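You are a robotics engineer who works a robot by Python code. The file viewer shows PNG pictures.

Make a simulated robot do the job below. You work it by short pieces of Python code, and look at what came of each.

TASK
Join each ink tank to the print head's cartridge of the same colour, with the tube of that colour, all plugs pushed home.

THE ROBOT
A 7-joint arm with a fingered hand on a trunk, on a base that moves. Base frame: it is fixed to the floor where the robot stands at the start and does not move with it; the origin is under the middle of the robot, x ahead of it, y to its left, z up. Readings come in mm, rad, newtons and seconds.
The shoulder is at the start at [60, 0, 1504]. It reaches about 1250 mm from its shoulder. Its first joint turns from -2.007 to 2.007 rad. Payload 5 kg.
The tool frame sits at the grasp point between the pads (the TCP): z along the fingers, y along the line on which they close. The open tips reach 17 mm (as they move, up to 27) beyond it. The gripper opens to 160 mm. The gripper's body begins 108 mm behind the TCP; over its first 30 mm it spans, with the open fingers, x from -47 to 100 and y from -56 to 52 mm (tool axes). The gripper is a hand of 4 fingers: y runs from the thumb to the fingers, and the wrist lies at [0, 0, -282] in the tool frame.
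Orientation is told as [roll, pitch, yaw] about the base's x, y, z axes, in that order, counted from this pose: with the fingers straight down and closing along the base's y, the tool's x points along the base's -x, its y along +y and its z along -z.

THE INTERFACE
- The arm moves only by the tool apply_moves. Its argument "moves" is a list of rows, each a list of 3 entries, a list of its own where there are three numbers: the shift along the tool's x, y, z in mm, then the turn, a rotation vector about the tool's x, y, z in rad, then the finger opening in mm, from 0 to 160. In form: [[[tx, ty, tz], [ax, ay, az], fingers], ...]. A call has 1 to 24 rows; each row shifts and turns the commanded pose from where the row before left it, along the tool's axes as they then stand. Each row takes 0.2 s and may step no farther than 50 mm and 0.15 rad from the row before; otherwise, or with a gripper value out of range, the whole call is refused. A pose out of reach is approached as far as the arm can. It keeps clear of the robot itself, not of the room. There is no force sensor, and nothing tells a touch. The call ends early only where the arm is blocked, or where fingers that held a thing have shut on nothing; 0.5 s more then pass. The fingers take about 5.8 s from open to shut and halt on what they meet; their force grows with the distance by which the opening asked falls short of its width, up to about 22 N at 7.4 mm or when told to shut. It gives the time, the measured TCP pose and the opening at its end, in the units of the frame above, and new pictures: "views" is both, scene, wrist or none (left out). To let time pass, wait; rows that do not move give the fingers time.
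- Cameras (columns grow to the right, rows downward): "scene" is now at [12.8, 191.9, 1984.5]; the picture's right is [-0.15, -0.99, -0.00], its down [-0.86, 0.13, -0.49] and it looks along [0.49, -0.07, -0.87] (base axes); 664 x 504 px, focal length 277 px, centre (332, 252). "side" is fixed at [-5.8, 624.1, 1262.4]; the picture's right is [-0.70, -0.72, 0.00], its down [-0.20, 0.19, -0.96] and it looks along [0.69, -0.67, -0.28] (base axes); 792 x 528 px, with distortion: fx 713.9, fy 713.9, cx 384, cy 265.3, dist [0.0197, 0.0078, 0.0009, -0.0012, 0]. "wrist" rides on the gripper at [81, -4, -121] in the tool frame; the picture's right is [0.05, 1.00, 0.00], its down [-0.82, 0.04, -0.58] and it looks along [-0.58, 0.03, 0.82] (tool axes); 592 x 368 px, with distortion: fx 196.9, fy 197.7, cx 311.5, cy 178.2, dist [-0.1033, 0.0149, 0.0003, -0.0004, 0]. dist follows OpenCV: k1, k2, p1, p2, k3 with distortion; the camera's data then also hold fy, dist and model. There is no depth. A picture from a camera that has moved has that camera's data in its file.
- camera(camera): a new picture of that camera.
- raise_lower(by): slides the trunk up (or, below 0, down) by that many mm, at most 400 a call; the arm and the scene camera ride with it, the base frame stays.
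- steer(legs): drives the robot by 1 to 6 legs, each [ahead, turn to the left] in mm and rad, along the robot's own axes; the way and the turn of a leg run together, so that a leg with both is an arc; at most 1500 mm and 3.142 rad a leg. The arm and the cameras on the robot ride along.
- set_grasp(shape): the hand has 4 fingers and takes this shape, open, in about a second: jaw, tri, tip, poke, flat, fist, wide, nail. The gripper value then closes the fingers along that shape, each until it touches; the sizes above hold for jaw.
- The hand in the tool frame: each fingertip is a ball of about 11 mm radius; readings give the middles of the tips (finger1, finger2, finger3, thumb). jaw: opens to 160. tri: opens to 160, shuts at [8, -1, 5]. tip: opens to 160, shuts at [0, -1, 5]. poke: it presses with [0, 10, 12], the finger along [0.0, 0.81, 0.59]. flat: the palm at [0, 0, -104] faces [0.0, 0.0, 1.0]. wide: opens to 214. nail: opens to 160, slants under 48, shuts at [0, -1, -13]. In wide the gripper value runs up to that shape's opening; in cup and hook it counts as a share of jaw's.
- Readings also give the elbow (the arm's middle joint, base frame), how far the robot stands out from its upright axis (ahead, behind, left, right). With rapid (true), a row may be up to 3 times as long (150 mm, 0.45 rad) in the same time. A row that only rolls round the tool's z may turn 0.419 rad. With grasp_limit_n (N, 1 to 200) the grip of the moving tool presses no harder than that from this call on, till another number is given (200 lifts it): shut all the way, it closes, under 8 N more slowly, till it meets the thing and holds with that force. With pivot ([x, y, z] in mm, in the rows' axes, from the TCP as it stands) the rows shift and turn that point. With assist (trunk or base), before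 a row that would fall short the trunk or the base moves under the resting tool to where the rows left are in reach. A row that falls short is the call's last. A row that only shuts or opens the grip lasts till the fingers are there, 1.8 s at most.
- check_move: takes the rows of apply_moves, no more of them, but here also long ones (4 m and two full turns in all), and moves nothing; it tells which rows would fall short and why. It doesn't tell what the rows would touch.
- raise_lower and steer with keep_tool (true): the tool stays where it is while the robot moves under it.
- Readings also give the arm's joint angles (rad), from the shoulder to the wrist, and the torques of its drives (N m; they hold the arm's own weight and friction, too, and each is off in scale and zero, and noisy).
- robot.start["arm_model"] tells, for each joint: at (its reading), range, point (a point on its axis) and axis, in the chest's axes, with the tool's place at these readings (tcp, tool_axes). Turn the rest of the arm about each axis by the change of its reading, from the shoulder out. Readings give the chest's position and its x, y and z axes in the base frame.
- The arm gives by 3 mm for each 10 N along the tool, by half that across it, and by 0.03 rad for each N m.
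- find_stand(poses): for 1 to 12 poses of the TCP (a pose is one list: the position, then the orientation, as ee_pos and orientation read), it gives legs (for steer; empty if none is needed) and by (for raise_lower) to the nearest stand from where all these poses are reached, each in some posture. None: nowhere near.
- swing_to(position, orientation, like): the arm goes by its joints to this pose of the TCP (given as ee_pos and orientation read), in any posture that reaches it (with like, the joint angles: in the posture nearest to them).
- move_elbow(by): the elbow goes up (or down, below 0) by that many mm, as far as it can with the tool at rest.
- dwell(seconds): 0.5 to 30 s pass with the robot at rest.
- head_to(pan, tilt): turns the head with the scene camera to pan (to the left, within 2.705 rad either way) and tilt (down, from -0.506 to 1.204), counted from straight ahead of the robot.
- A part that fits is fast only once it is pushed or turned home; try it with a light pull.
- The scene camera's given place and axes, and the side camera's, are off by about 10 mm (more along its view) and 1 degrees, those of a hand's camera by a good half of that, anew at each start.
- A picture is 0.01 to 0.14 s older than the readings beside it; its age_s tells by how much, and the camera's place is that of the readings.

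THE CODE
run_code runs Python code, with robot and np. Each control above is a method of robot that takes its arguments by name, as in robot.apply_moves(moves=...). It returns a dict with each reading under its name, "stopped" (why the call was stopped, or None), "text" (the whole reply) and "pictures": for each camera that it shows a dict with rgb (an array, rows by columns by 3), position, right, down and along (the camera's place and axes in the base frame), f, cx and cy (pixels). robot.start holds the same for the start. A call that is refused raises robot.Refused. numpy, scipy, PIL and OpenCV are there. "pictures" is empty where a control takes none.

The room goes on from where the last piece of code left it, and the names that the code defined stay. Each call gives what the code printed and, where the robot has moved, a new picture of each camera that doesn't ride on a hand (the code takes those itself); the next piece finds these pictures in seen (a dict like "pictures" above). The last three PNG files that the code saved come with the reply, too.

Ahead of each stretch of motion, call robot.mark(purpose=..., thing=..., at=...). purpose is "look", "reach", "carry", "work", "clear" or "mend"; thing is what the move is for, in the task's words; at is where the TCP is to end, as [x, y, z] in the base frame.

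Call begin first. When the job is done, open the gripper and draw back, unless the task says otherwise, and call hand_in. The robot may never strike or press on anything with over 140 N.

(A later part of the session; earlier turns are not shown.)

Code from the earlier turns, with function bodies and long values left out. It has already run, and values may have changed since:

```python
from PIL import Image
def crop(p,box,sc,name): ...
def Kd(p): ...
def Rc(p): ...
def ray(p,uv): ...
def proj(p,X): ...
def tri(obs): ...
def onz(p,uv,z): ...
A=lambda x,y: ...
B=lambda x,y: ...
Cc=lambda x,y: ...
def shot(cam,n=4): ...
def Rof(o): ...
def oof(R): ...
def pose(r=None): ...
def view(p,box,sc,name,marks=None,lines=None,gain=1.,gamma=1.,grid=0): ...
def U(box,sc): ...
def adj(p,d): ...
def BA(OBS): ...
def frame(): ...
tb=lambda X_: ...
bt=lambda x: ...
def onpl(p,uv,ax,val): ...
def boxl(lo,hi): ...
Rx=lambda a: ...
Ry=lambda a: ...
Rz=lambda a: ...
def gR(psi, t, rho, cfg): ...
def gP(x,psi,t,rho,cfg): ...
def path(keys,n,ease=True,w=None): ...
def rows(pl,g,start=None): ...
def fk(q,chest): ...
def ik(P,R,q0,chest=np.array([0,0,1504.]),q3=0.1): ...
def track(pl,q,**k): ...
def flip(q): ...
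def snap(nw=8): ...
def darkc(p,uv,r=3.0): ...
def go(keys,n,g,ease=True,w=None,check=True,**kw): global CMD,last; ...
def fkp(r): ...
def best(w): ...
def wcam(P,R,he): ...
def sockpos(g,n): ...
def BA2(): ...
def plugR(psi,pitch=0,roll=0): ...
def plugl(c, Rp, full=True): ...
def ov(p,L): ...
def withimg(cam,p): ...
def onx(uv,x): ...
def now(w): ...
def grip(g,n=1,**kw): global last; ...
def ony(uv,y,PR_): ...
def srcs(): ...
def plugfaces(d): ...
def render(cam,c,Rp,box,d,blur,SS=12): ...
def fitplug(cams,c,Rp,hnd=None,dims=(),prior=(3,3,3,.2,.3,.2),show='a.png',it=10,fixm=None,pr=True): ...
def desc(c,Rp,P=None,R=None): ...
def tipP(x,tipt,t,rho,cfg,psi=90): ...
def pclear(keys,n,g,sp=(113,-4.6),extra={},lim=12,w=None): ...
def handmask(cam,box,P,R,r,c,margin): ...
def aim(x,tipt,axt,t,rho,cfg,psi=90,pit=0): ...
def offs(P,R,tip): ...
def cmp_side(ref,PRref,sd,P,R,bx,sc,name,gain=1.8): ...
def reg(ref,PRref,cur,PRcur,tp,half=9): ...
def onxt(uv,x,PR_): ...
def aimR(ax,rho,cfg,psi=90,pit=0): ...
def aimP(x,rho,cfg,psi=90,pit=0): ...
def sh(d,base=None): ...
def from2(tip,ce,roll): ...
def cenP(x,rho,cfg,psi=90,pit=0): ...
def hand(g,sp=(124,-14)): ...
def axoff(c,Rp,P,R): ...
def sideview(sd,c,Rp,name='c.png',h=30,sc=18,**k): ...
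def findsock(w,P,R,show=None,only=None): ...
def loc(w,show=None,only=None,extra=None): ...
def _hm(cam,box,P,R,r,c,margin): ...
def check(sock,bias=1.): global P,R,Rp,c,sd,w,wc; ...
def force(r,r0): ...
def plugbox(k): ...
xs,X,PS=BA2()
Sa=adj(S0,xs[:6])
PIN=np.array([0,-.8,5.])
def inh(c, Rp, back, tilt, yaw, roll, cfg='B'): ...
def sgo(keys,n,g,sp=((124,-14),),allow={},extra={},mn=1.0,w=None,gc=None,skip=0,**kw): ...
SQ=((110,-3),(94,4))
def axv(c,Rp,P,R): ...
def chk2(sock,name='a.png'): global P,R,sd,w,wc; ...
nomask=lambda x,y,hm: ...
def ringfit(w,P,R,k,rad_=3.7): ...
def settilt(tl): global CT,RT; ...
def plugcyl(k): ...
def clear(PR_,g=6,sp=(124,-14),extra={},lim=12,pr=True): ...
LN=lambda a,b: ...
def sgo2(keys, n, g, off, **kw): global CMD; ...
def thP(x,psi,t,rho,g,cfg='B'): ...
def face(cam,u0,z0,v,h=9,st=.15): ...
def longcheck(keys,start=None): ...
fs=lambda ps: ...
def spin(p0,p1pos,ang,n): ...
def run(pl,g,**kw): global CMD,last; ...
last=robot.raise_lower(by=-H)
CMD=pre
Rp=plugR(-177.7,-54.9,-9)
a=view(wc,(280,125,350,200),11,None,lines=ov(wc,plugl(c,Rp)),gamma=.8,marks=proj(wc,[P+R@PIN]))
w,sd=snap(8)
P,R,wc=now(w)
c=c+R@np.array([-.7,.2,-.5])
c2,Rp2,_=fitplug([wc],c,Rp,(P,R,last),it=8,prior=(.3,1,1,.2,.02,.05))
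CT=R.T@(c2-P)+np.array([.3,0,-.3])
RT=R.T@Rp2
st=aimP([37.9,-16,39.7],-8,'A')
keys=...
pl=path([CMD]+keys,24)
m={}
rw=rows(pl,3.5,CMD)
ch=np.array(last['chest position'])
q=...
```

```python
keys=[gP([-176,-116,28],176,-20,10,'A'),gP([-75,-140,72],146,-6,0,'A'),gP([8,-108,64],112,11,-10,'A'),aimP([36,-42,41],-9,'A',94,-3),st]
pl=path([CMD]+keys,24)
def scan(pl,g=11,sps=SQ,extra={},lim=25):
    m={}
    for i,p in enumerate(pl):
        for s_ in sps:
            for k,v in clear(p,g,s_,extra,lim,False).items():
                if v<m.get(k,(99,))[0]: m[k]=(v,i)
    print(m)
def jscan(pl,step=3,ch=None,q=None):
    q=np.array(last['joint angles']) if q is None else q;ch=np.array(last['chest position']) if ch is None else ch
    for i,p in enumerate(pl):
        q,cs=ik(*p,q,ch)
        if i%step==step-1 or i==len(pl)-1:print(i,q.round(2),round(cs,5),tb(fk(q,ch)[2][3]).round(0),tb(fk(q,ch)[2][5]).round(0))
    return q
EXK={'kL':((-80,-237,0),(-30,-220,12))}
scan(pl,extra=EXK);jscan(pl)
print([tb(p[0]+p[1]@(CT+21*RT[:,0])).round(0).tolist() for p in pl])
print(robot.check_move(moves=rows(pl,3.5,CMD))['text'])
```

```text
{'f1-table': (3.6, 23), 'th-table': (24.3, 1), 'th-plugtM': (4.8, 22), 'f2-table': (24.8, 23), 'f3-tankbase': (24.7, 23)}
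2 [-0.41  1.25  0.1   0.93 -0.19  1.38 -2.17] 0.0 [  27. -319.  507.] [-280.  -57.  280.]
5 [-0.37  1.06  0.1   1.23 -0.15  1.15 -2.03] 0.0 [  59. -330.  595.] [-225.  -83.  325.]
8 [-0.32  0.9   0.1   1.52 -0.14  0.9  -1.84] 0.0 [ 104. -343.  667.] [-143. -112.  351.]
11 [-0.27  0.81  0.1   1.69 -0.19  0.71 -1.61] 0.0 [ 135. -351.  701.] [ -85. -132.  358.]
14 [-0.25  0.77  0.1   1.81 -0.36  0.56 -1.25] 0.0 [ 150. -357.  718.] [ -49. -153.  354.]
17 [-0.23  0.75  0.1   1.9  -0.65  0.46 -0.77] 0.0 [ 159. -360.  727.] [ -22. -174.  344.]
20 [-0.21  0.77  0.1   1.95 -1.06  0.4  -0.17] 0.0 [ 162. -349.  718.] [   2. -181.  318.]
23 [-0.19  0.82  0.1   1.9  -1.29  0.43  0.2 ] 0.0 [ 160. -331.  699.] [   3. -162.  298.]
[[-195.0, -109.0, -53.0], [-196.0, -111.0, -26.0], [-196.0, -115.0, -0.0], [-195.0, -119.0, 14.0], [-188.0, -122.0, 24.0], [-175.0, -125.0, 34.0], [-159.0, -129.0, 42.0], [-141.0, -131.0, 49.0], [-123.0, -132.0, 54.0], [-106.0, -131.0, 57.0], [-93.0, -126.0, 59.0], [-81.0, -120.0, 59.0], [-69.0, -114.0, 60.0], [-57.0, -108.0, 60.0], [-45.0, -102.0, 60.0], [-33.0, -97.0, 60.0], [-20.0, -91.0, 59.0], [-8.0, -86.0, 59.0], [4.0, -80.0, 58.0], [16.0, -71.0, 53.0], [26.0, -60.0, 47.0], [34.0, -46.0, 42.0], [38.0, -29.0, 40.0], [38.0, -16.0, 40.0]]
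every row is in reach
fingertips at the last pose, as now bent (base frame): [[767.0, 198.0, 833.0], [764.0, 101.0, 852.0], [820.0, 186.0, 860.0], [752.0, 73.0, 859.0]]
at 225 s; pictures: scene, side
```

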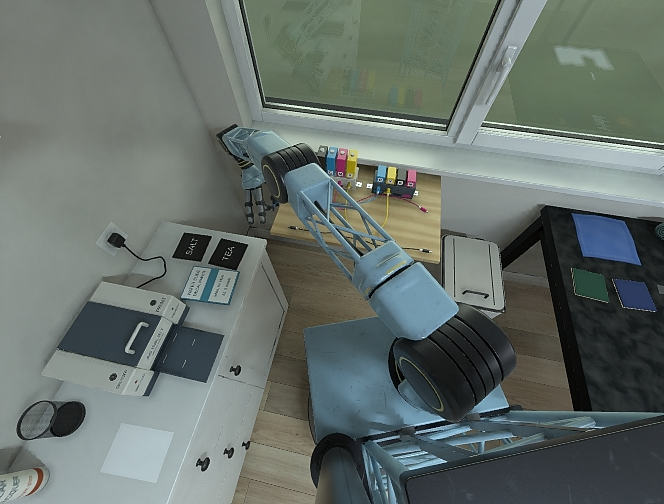

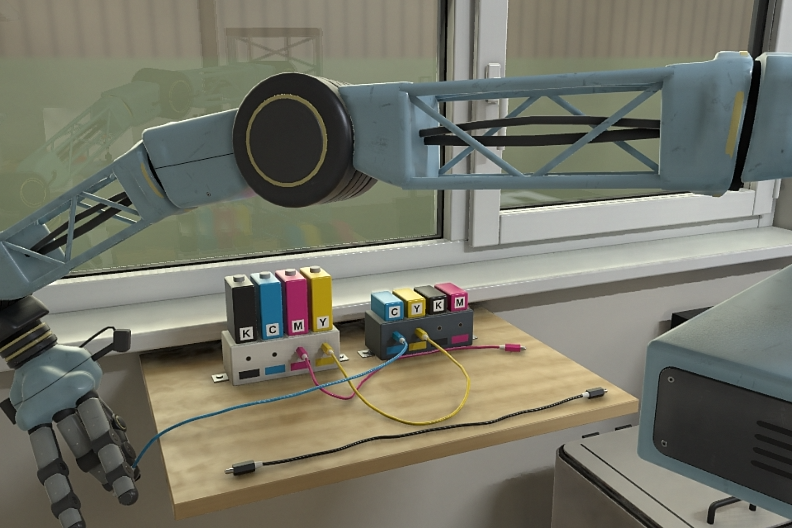

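```python
st=aimP([37.9,-16,40.2],-8,'A');keys[-1]=st
W=[.16,.25,.29,.17,.10]
pl=path([CMD]+keys,24,w=W);rw=rows(pl,3.5,CMD);print(max(np.linalg.norm(r[1]) for r in rw),[round(float(np.linalg.norm(r[0])),1) for r in rw])
robot.mark(purpose='carry',thing='cyan tube tank plug',at=st[0].tolist())
sgo(keys,24,[7.5]*3+[3.5]*21,sp=SQ,gc=11,w=W,extra=EXK)
w,sd=snap(8);P,R,wc=loc(w,'c.png');print(last['fingertips'])
c,Rp=P+R@CT,R@RT;desc(c,Rp,P,R)
view(wc,(260,110,370,210),9,'a.png',lines=ov(wc,plugl(c,Rp)),gamma=.8,marks=proj(wc,[X[k] for k in X]));sideview(sd,c,Rp,'b.png',h=40,sc=12);
```

```text
0.10644802196215039 [11.0, 20.1, 21.2, 17.1, 13.0, 17.9, 23.0, 25.0, 23.4, 18.5, 14.1, 13.8, 13.6, 13.3, 13.0, 12.6, 12.1, 13.1, 15.4, 15.1, 11.9, 10.6, 9.8, 5.3]
{'f1-table': (4.1, 23), 'th-plugtM': (4.1, 22)}
err [ 0.7 -0.2 -1.1] [ 0.001 -0.001 -0.006] q [-0.661, 0.894, -0.508, 1.904, 0.049, 0.168, -0.925] None w 9.6
# 78 cam in tool [  82.349   -2.756 -121.981] pinch [ 39.2 -43.3  38.6] width 9.6 stopped None
loc [-0.009 -0.592 -0.411  0.001  0.    -0.   ] {'tC': [0.02, -0.09], 'hK': [0.06, 0.06], 'hM': [-0.09, 0.01]}
[[29.8, 93.9, 3.5], [-0.4, 13.5, 5.9], [-30.4, 95.1, 5.4], [0.5, -15.7, 2.6]]
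plug [ 39.02 -38.    39.51] tip [ 38.94 -17.    39.5 ] psi 90.2 pitch -0.0 roll -43.8
  in tool [-5.86 -0.38  6.98] tip [-24.97  -0.68  15.69] tilt 24.5 yaw -0.8
Traceback (most recent call last):
  File "code148", line 8, in <module>
    view(wc,(260,110,370,210),9,'a.png',lines=ov(wc,plugl(c,Rp)),gamma=.8,marks=proj(wc,[X[k] for k in X]));sideview(sd,c,Rp,'b.png',h=40,sc=12);
    ~~~~^^^^^^^^^^^^^^^^^^^^^^^^^^^^^^^^^^^^^^^^^^^^^^^^^^^^^^^^^^^^^^^^^^^^^^^^^^^^^^^^^^^^^^^^^^^^^^^^^^^
  File "code4", line 18, in view
    cv2.circle(a,T(q),3*16,(255,0,0),1,cv2.LINE_AA,4)
    ~~~~~~~~~~^^^^^^^^^^^^^^^^^^^^^^^^^^^^^^^^^^^^^^^
cv2.error: OpenCV(4.12.0) :-1: error: (-5:Bad argument) in function 'circle'
> Overload resolution failed:
>  - Can't parse 'center'. Sequence item with index 0 has a wrong type
>  - Can't parse 'center'. Sequence item with index 0 has a wrong type
at 230 s; pictures: scene, side, c.png
```

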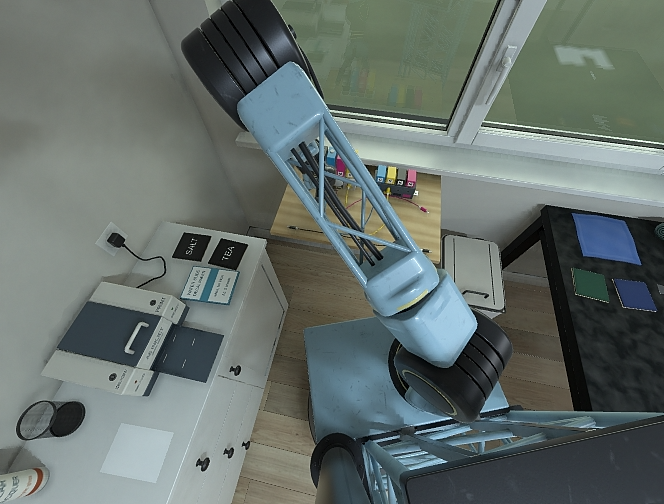

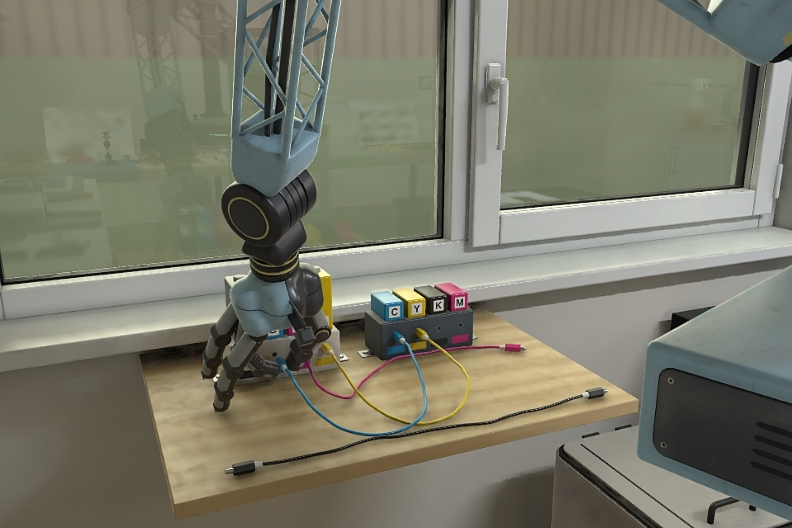

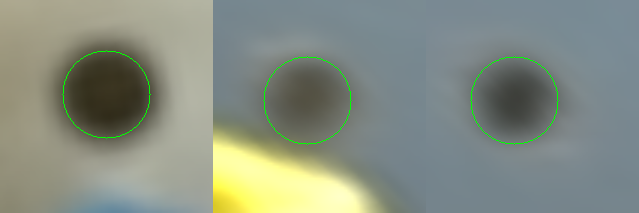

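```python
c2,Rp2,_=fitplug([wc,withimg(Sa,sd)],c,Rp,(P,R,last),it=8,prior=(.5,1,1,.2,.04,.05),show='a.png');desc(c2,Rp2,P,R);axoff(c2,Rp2,P,R)
view(wc,(260,110,370,210),9,'c.png',lines=ov(wc,plugl(c2,Rp2)),gamma=.8,marks=proj(wc,[X[k] for k in ('tK','tC')]));sideview(sd,c2,Rp2,'b.png',h=30,sc=16);
```

```text
cost 373.8 1560 px [397, 121] dx [-0.257 -0.059  0.495 -0.025 -0.018 -0.   ] sd [0.262 0.114 0.118 0.019 0.004 0.004]
plug [ 38.72 -38.26  39.9 ] tip [ 38.38 -17.26  40.17] psi 90.9 pitch 0.7 roll -45.2
  in tool [-5.81 -0.14  6.48] tip [-25.04  -0.22  14.91] tilt 23.7 yaw -0.2
  pinch is 5.9 behind the middle; plug axis 1.1 deeper (+) than the pads; side -0.0
at 230 s; pictures: a.png, c.png, b.png
```

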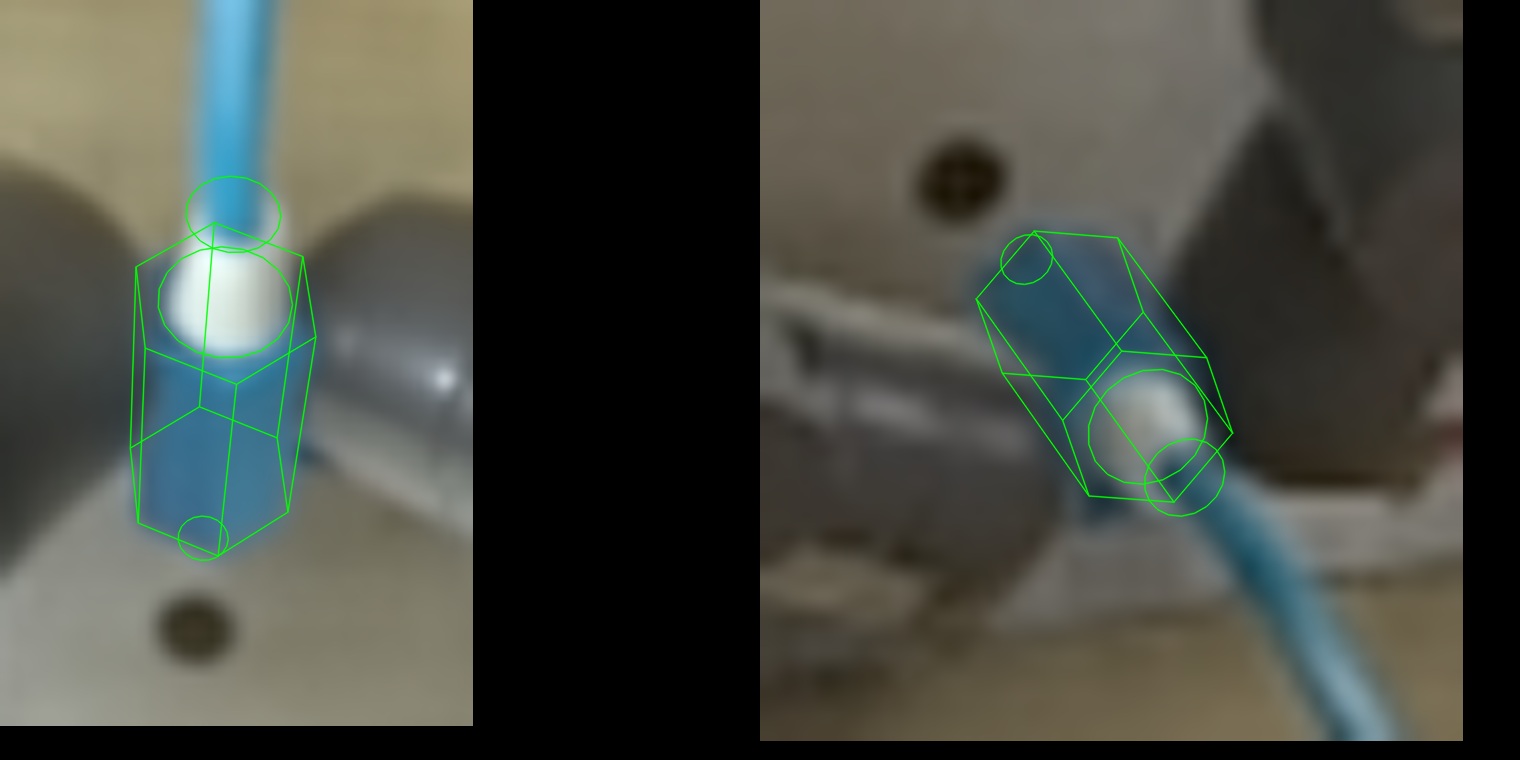

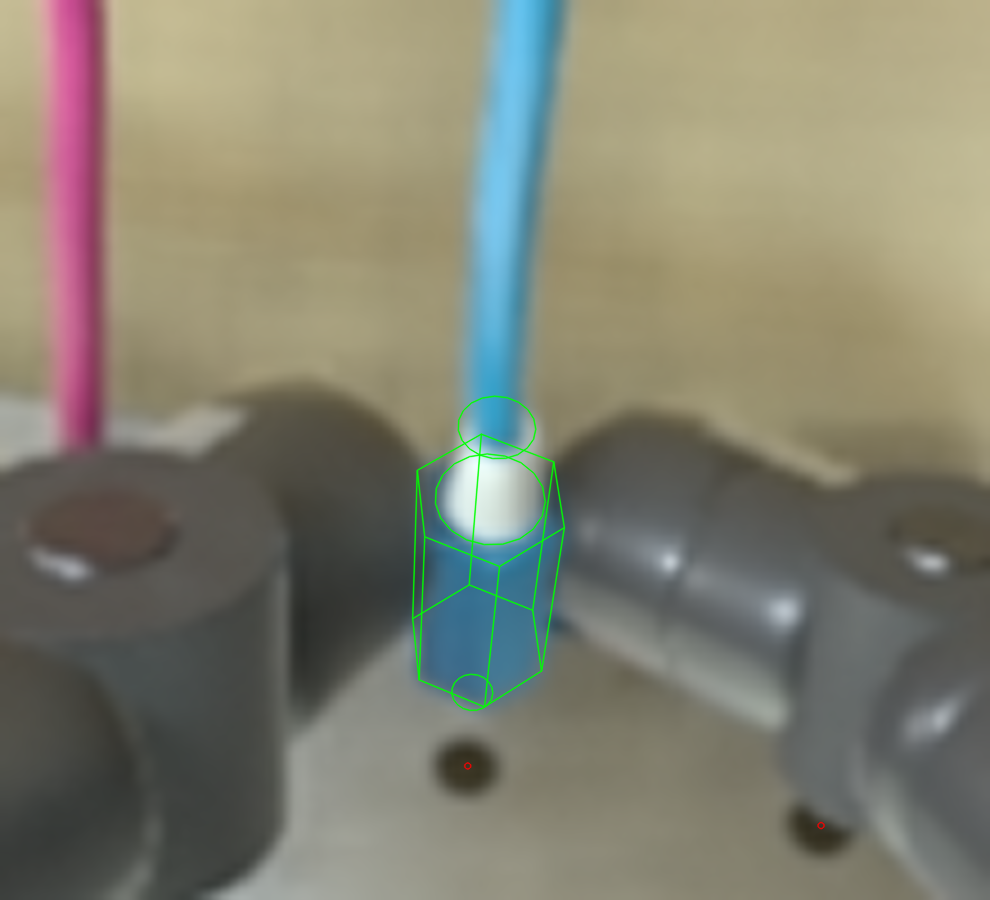

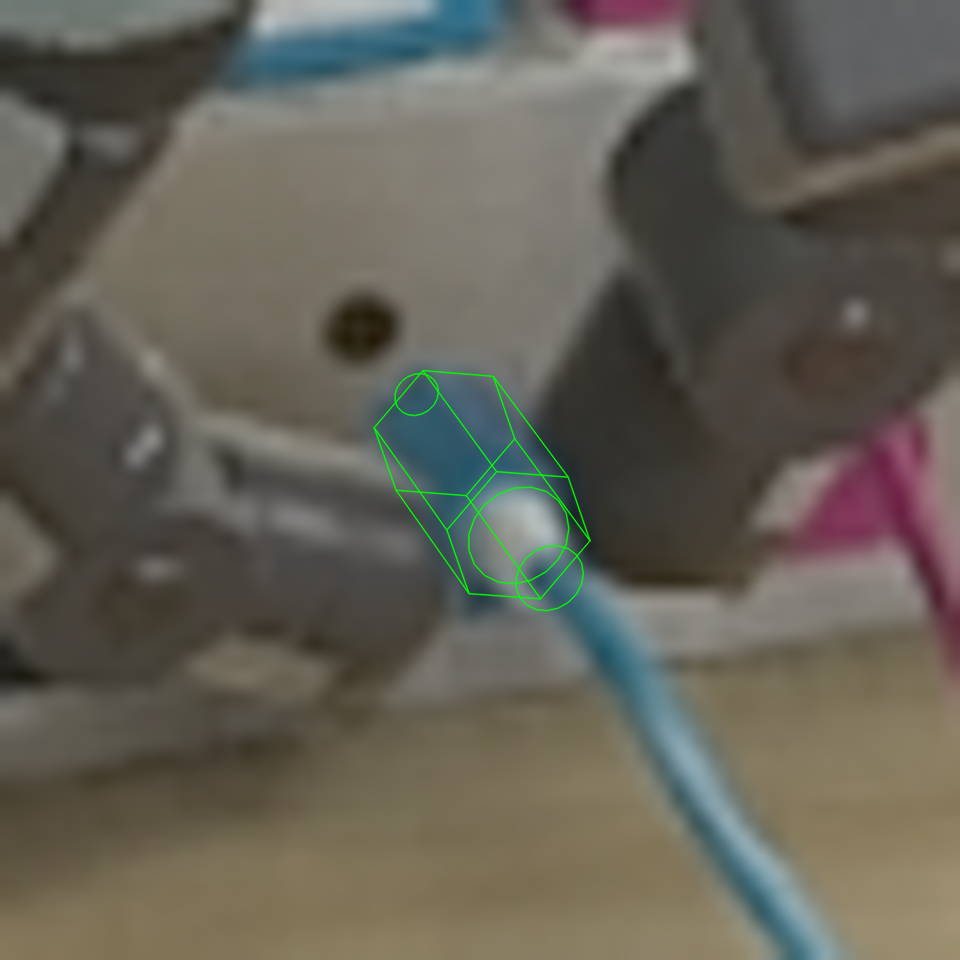

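```python
CT=R.T@(c2-P);RT=R.T@Rp2;print(tb(X['tC']))
k=sh([-.5,14,-.4]);robot.mark(purpose='work',thing='cyan tube tank plug into cyan tank socket',at=sh([-.5,27,-.4])[0].tolist())
sgo([k],5,3.5,sp=SQ,gc=11)
w,sd=snap(8);P,R,wc=loc(w,'c.png',only=['hK','hM']);ref=dict(w['r'])
c,Rp=P+R@CT,R@RT;desc(c,Rp,P,R)
c2,Rp2,_=fitplug([wc,withimg(Sa,sd)],c,Rp,(P,R,last),it=6,prior=(.3,1,1,.2,.03,.03),show='a.png');desc(c2,Rp2,P,R)
sideview(sd,c,Rp,'b.png',h=30,sc=16,marks=proj(Sa,[X['tC']]));
```

```text
[37.9    0.208 39.681]
{'f1-table': (3.7, 4), 'th-plugtM': (3.4, 4)}
err [0.2 0.3 1.2] [ 0.001 -0.003 -0.006] q [-0.639, 0.901, -0.499, 1.871, 0.042, 0.183, -0.932] None w 9.6
# 79 cam in tool [  82.996   -3.17  -120.378] pinch [ 38.2 -28.8  40.5] width 9.6 stopped None
loc [ 0.399 -0.978 -0.386  0.     0.     0.001] {'hK': [0.01, -0.12], 'hM': [-0.04, 0.06]}
plug [ 37.51 -24.28  41.13] tip [37.13 -3.28 41.43] psi 91.0 pitch 0.8 roll -45.1
  in tool [-5.81 -0.14  6.48] tip [-25.04  -0.22  14.91] tilt 23.7 yaw -0.2
cost 353.2 1560 px [395, 123] dx [ 0.455  0.175 -0.139  0.085 -0.013 -0.019] sd [0.218 0.107 0.115 0.019 0.004 0.004]
plug [ 37.48 -23.82  40.91] tip [37.2  -2.84 41.68] psi 90.8 pitch 2.1 roll -40.2
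  in tool [-6.14 -0.09  6.86] tip [-25.55  -0.33  14.87] tilt 22.4 yaw -0.7
at 231 s; pictures: scene, side, c.png, a.png, b.png
```

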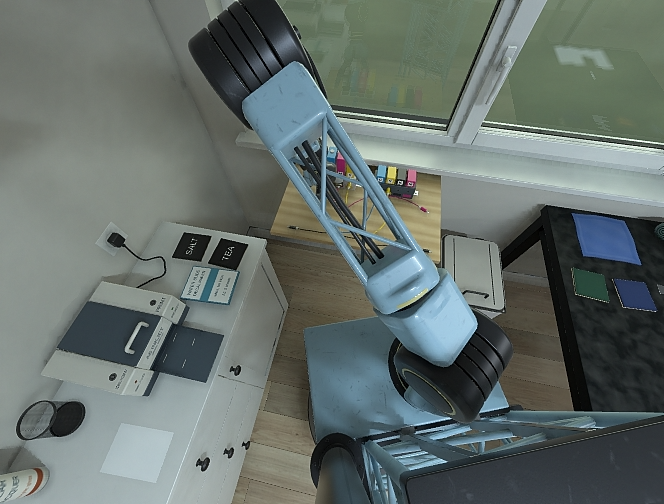

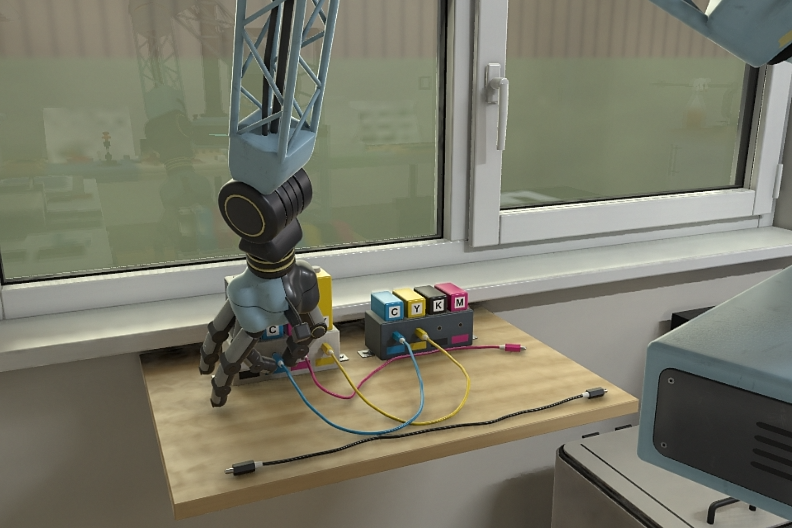

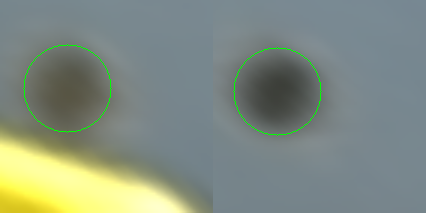

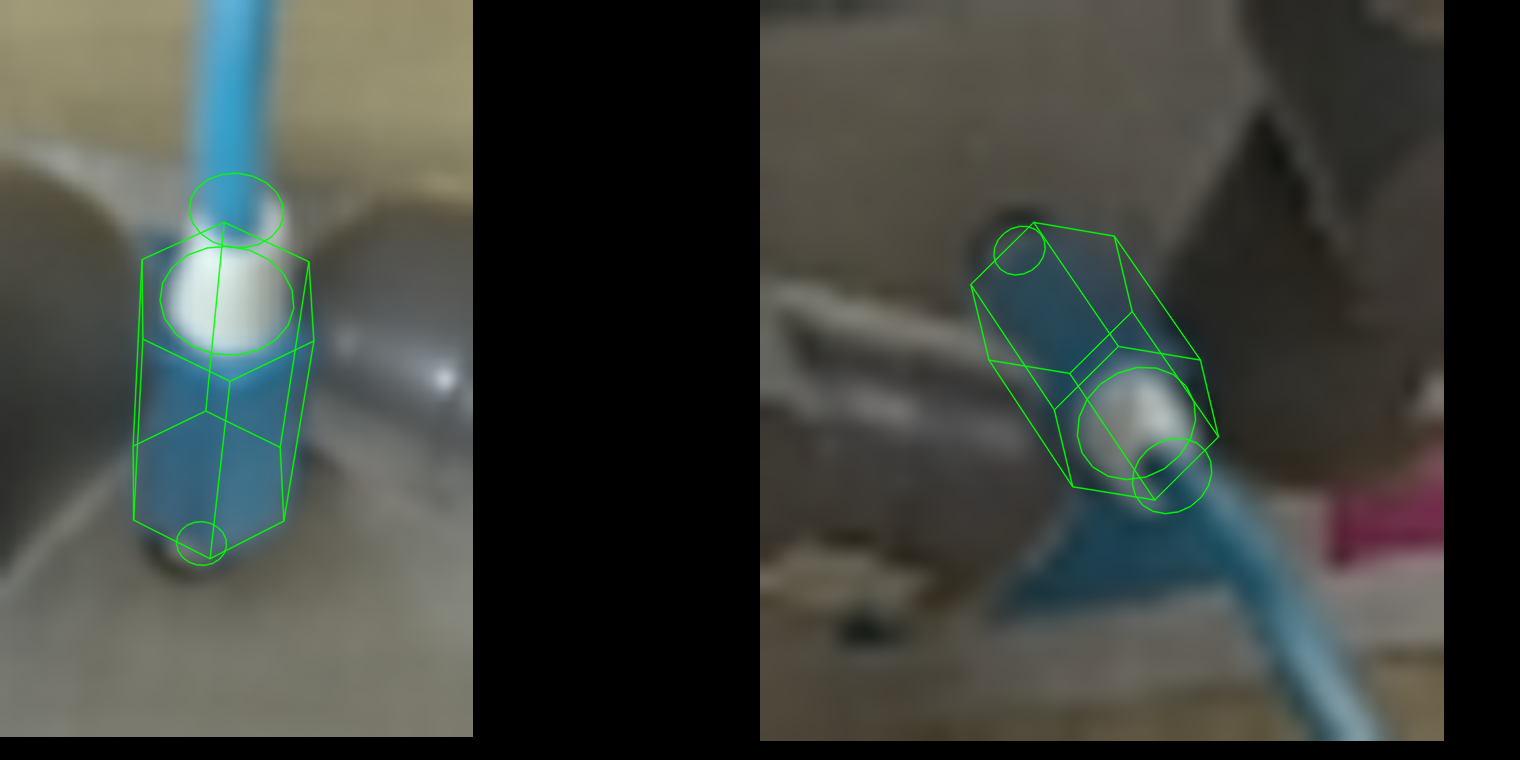

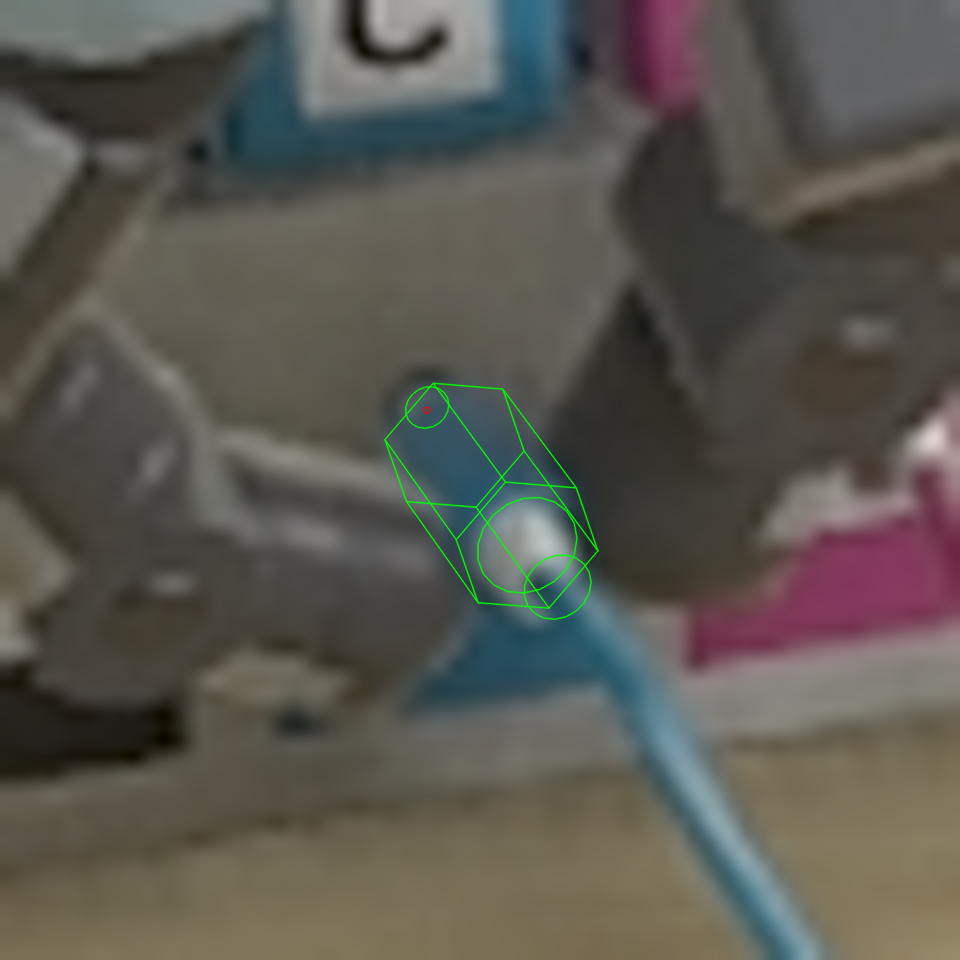

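```python
go([sh([.8,1.5,-1.7])],2,3.5,ease=False)
w,sd=snap(8);P,R,wc=loc(w,None,only=['hK','hM']);ref=dict(w['r'])
c,Rp=P+R@CT,R@RT;desc(c,Rp,P,R)
an=np.linspace(0,2*np.pi,24);circ=lambda k,r=3.1:bt(tb(X[k])+np.c_[r*np.cos(an),0*an,r*np.sin(an)])
a=view(wc,(290,140,340,196),14,None,gamma=.8);b=view(wc,(290,140,340,196),14,None,gamma=.8,lines=ov(wc,plugl(c,Rp)+[circ('tC')]))
Image.fromarray(np.hstack([a,b])).save('a.png')
```

```text
err [-0.2  0.5  0.5] [ 0.001 -0.003 -0.006] q [-0.634, 0.904, -0.497, 1.869, 0.04, 0.183, -0.934] None w 9.6
# 80 cam in tool [  83.003   -4.578 -119.27 ] pinch [ 38.6 -27.1  38.1] width 9.6 stopped None
loc [ 0.299 -0.41   0.376  0.     0.     0.   ] {'hK': [0.0, 0.01], 'hM': [-0.03, -0.0]}
plug [ 38.93 -21.97  39.46] tip [38.56 -0.98 39.76] psi 91.0 pitch 0.8 roll -45.1
  in tool [-5.81 -0.14  6.48] tip [-25.04  -0.22  14.91] tilt 23.7 yaw -0.2
at 232 s; pictures: scene, side, a.png
```

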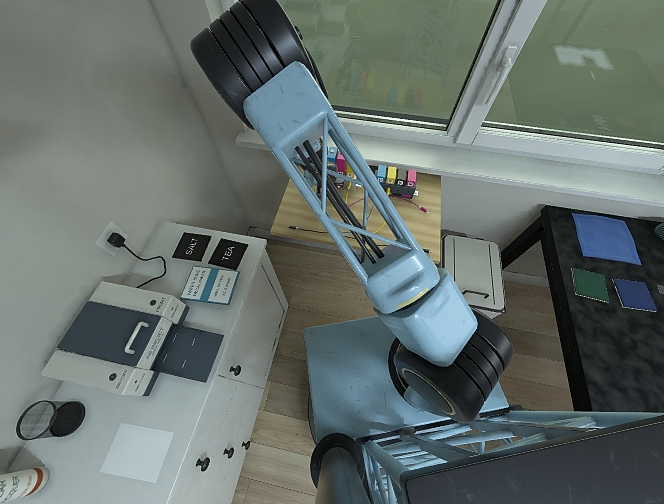

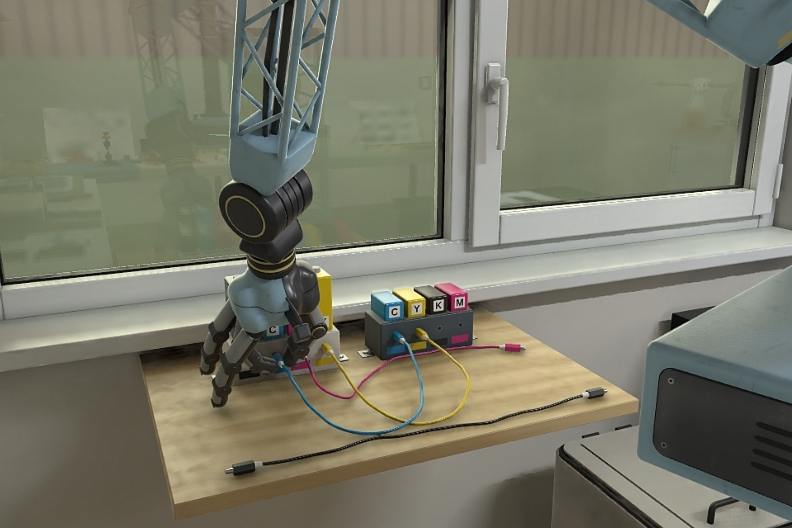

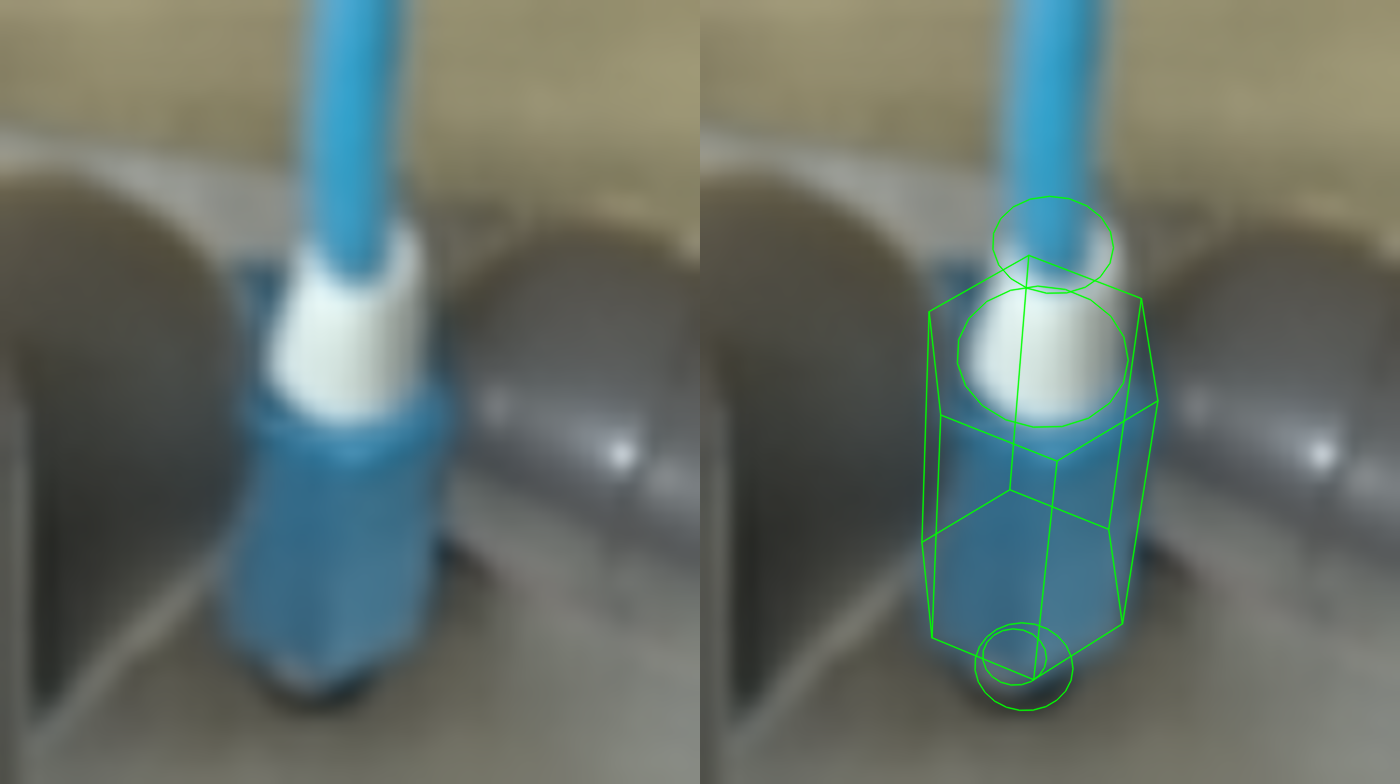

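```python
go([sh([-.4,.8,0]),sh([-.4,5,0])],4,3.5,w=[1,2],ease=False)
chk2('tC')
```

```text
err [ 0.9 -0.9  0.1] [ 0.001 -0.001 -0.006] q [-0.627, 0.908, -0.494, 1.859, 0.038, 0.187, -0.935] None w 9.6
# 81 cam in tool [  82.105   -3.172 -121.028] pinch [ 39.3 -23.6  37.7] width 9.6 stopped None
best pinch [ 39.3 -23.8  38.2] cmd [ 38.4 -22.6  37.5]
[[29.8, 93.9, 3.5], [-0.4, 13.5, 5.9], [-30.4, 95.1, 5.4], [0.5, -15.7, 2.6]] force [ 0.1  3.6 -1.5]
unmoved: tip-socket [ 0.13  2.89 -0.23]
at 233 s; pictures: scene, side, a.png
```

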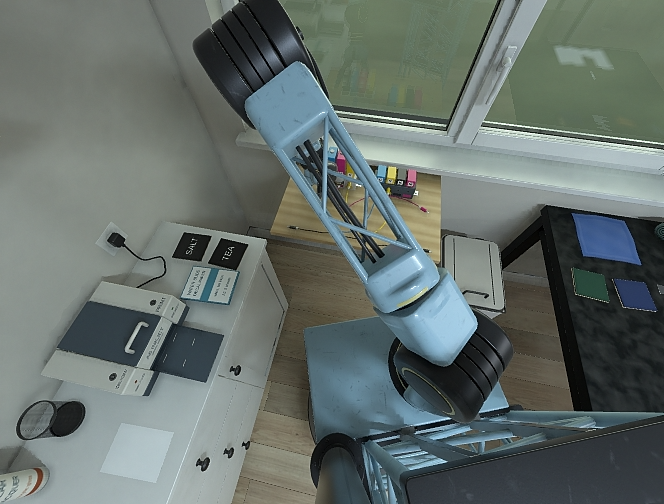

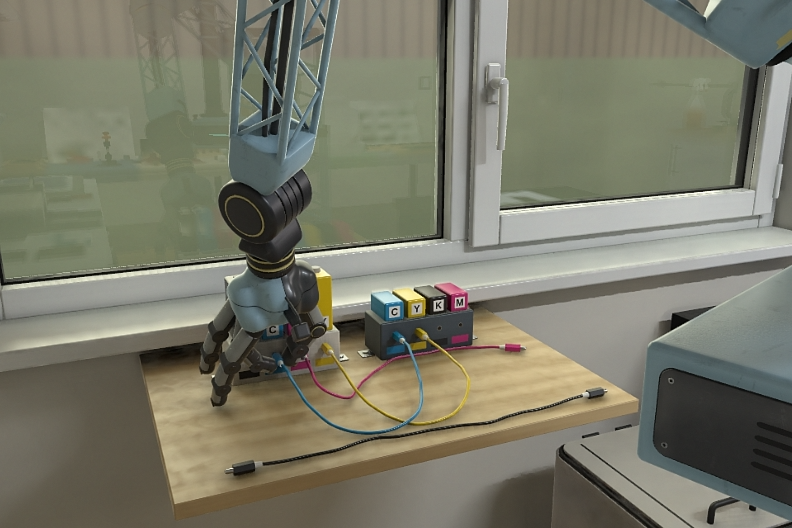

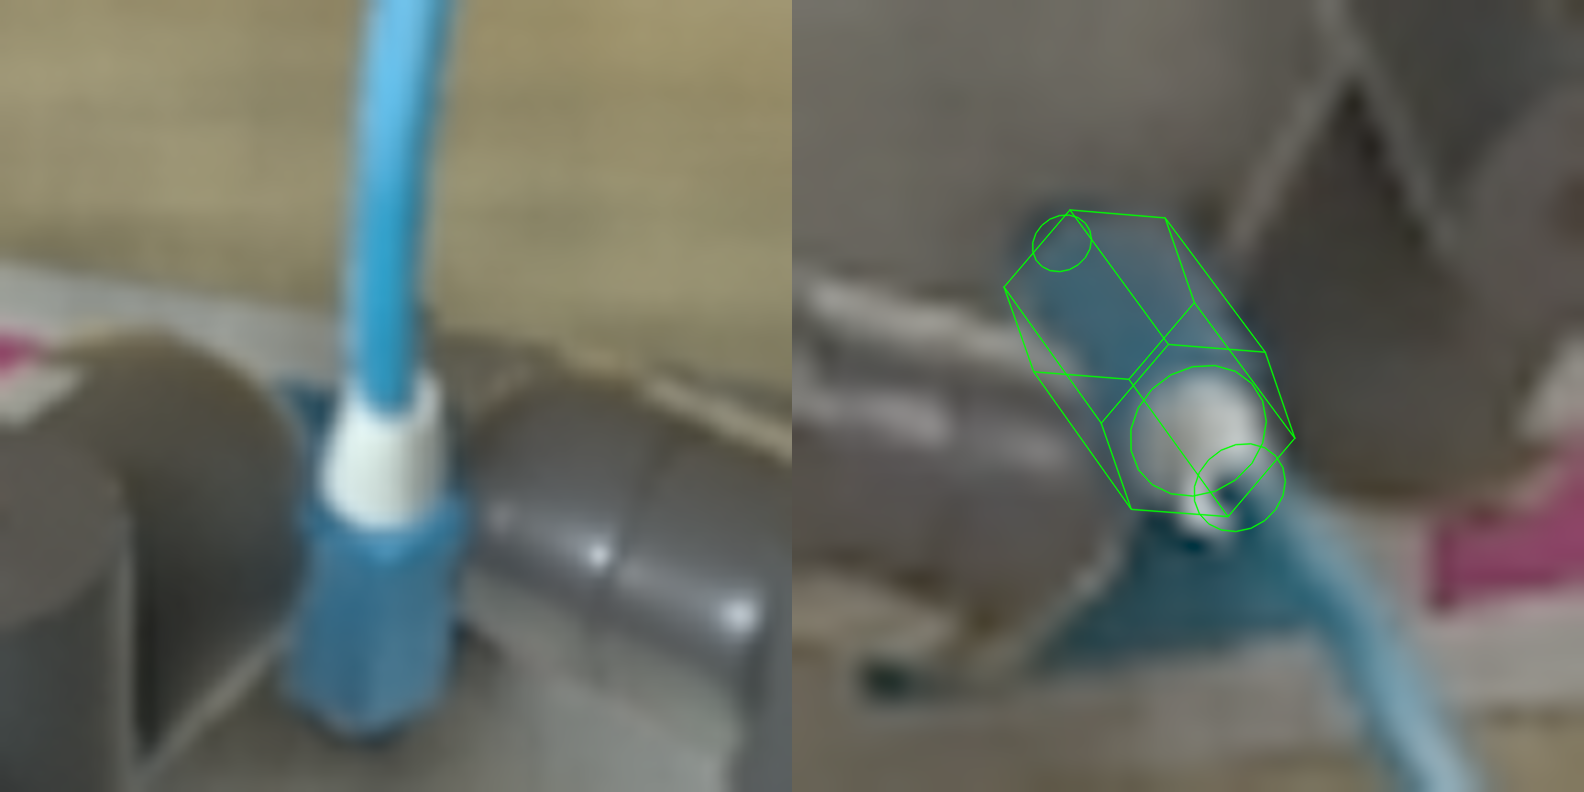

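```python
sgo([sh([0,10.5,0])],6,0,sp=SQ,gc=11,ease=False,mn=0.5)
chk2('tC')
```

```text
{'th-tankbase': (-0.7, 5), 'f1-table': (2.0, 0), 'th-plugtM': (0.0, 2), 'f2-tankbase': (1.0, 5), 'th-tanks': (9.5, 5)}
Traceback (most recent call last):
  File "code153", line 1, in <module>
    sgo([sh([0,10.5,0])],6,0,sp=SQ,gc=11,ease=False,mn=0.5)
    ~~~^^^^^^^^^^^^^^^^^^^^^^^^^^^^^^^^^^^^^^^^^^^^^^^^^^^^
  File "code77", line 11, in sgo
    if bad: raise Exception('clearance %s'%bad)
            ^^^^^^^^^^^^^^^^^^^^^^^^^^^^^^^^^^^
Exception: clearance {'th-tankbase': (-0.7, 5), 'th-plugtM': (0.0, 2)}
at 233 s; pictures: none, as the robot has not moved
```

```python
clear(sh([0,6.5,0],(P,R)),5.6,SQ[1])
sgo([sh([0,10.5,0.2])],6,0,sp=SQ,gc=6,ease=False,mn=0.5,allow={'th-tankbase':-1.5})
chk2('tC')
```

```text
{'f2-tankbase': 6.1, 'th-tankbase': 4.4, 'f3-tankbase': 10.4, 'f1-table': 2.3, 'th-plugtM': 1.7}
{'th-tankbase': (-0.6, 5), 'f1-table': (2.0, 0), 'th-plugtM': (2.1, 3), 'f2-tankbase': (0.9, 5), 'th-tanks': (9.6, 5)}
err [ 0.9 -3.5  0.9] [ 0.001  0.002 -0.01 ] q [-0.613, 0.913, -0.487, 1.838, 0.035, 0.202, -0.939] None w 9.5
# 82 cam in tool [  82.374   -2.912 -120.59 ] pinch [ 39.3 -15.6  38.7] width 9.5 stopped None
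best pinch [ 39.1 -16.1  38.7] cmd [ 38.4 -12.1  37.7]
[[29.8, 93.9, 3.5], [-0.7, 12.7, 5.9], [-30.4, 95.1, 5.4], [0.5, -15.7, 2.6]] force [-1.2  8.9 -0.8]
unmoved: tip-socket [-0.09 10.55  0.15]
at 235 s; pictures: scene, side, a.png
```

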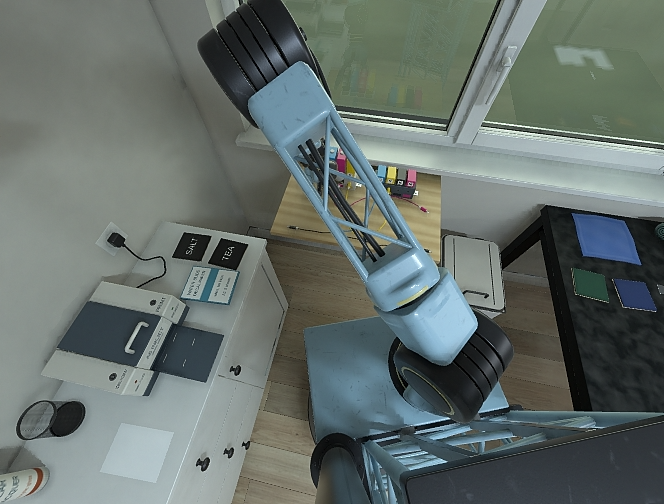

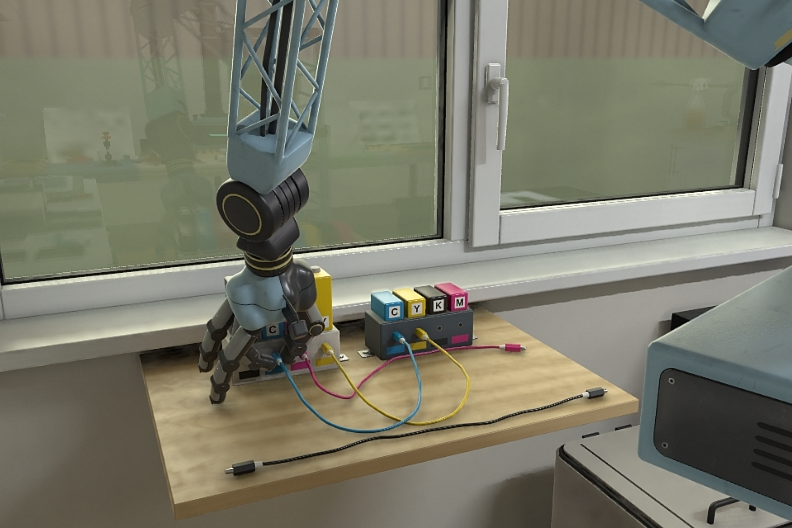

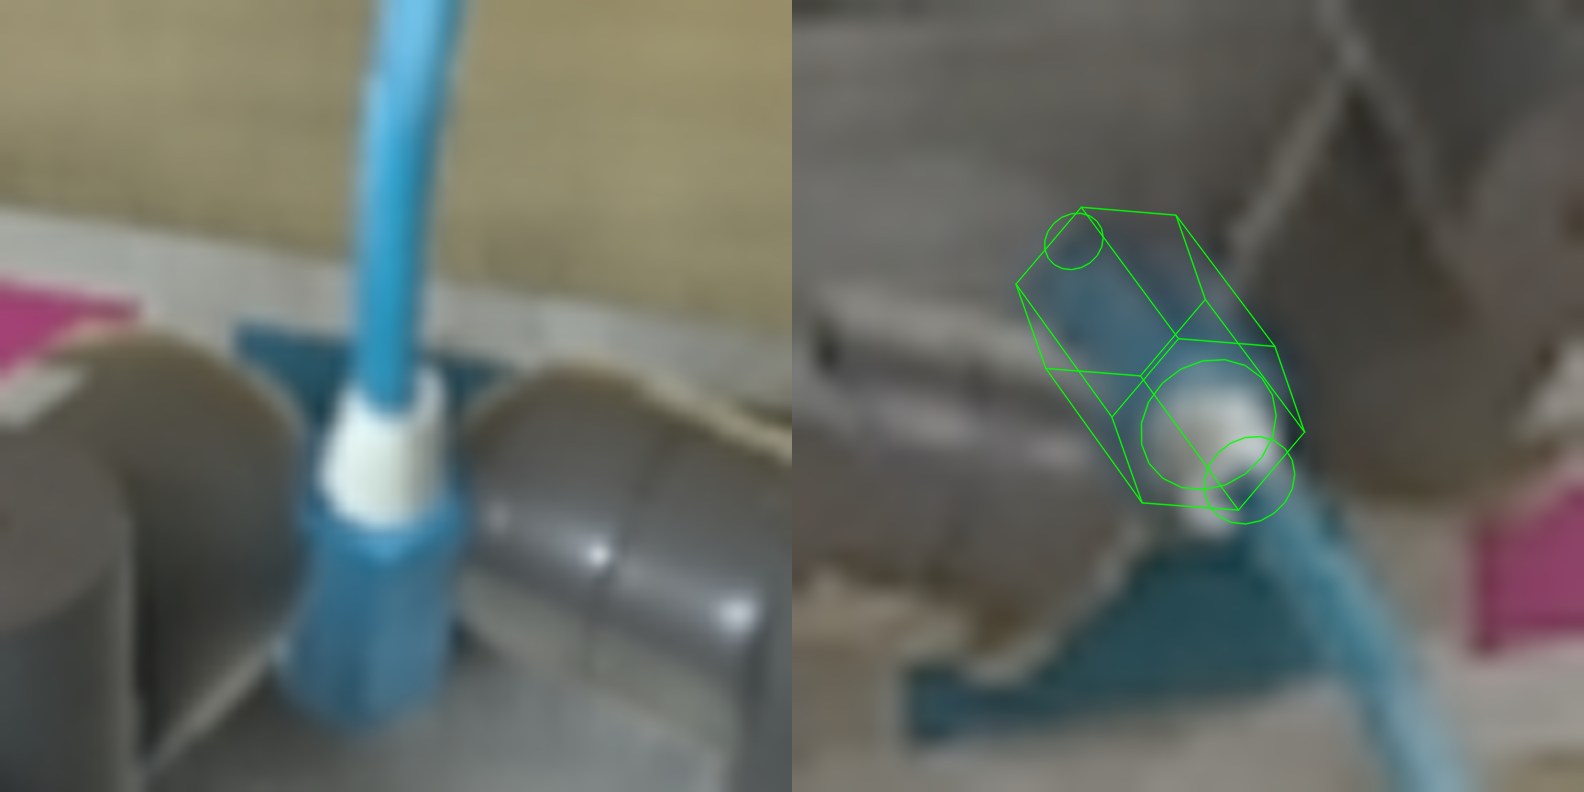

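```python
go([sh([0,-7.2,0])],4,0,ease=False)
chk2('tC')
```

```text
err [-0.   2.8 -0.3] [ 0.001 -0.005 -0.006] q [-0.618, 0.911, -0.49, 1.847, 0.035, 0.19, -0.935] None w 9.6
# 83 cam in tool [  82.952   -4.699 -122.616] pinch [ 38.4 -16.5  37.5] width 9.6 stopped None
best pinch [ 39.  -17.5  38.5] cmd [ 38.4 -19.3  37.7]
[[29.8, 93.9, 3.5], [-0.2, 13.7, 5.9], [-30.4, 95.1, 5.4], [0.5, -15.7, 2.6]] force [-0.9 -4.2  0.7]
unmoved: tip-socket [-0.12  9.2   0.09]
at 236 s; pictures: scene, side, a.png
```

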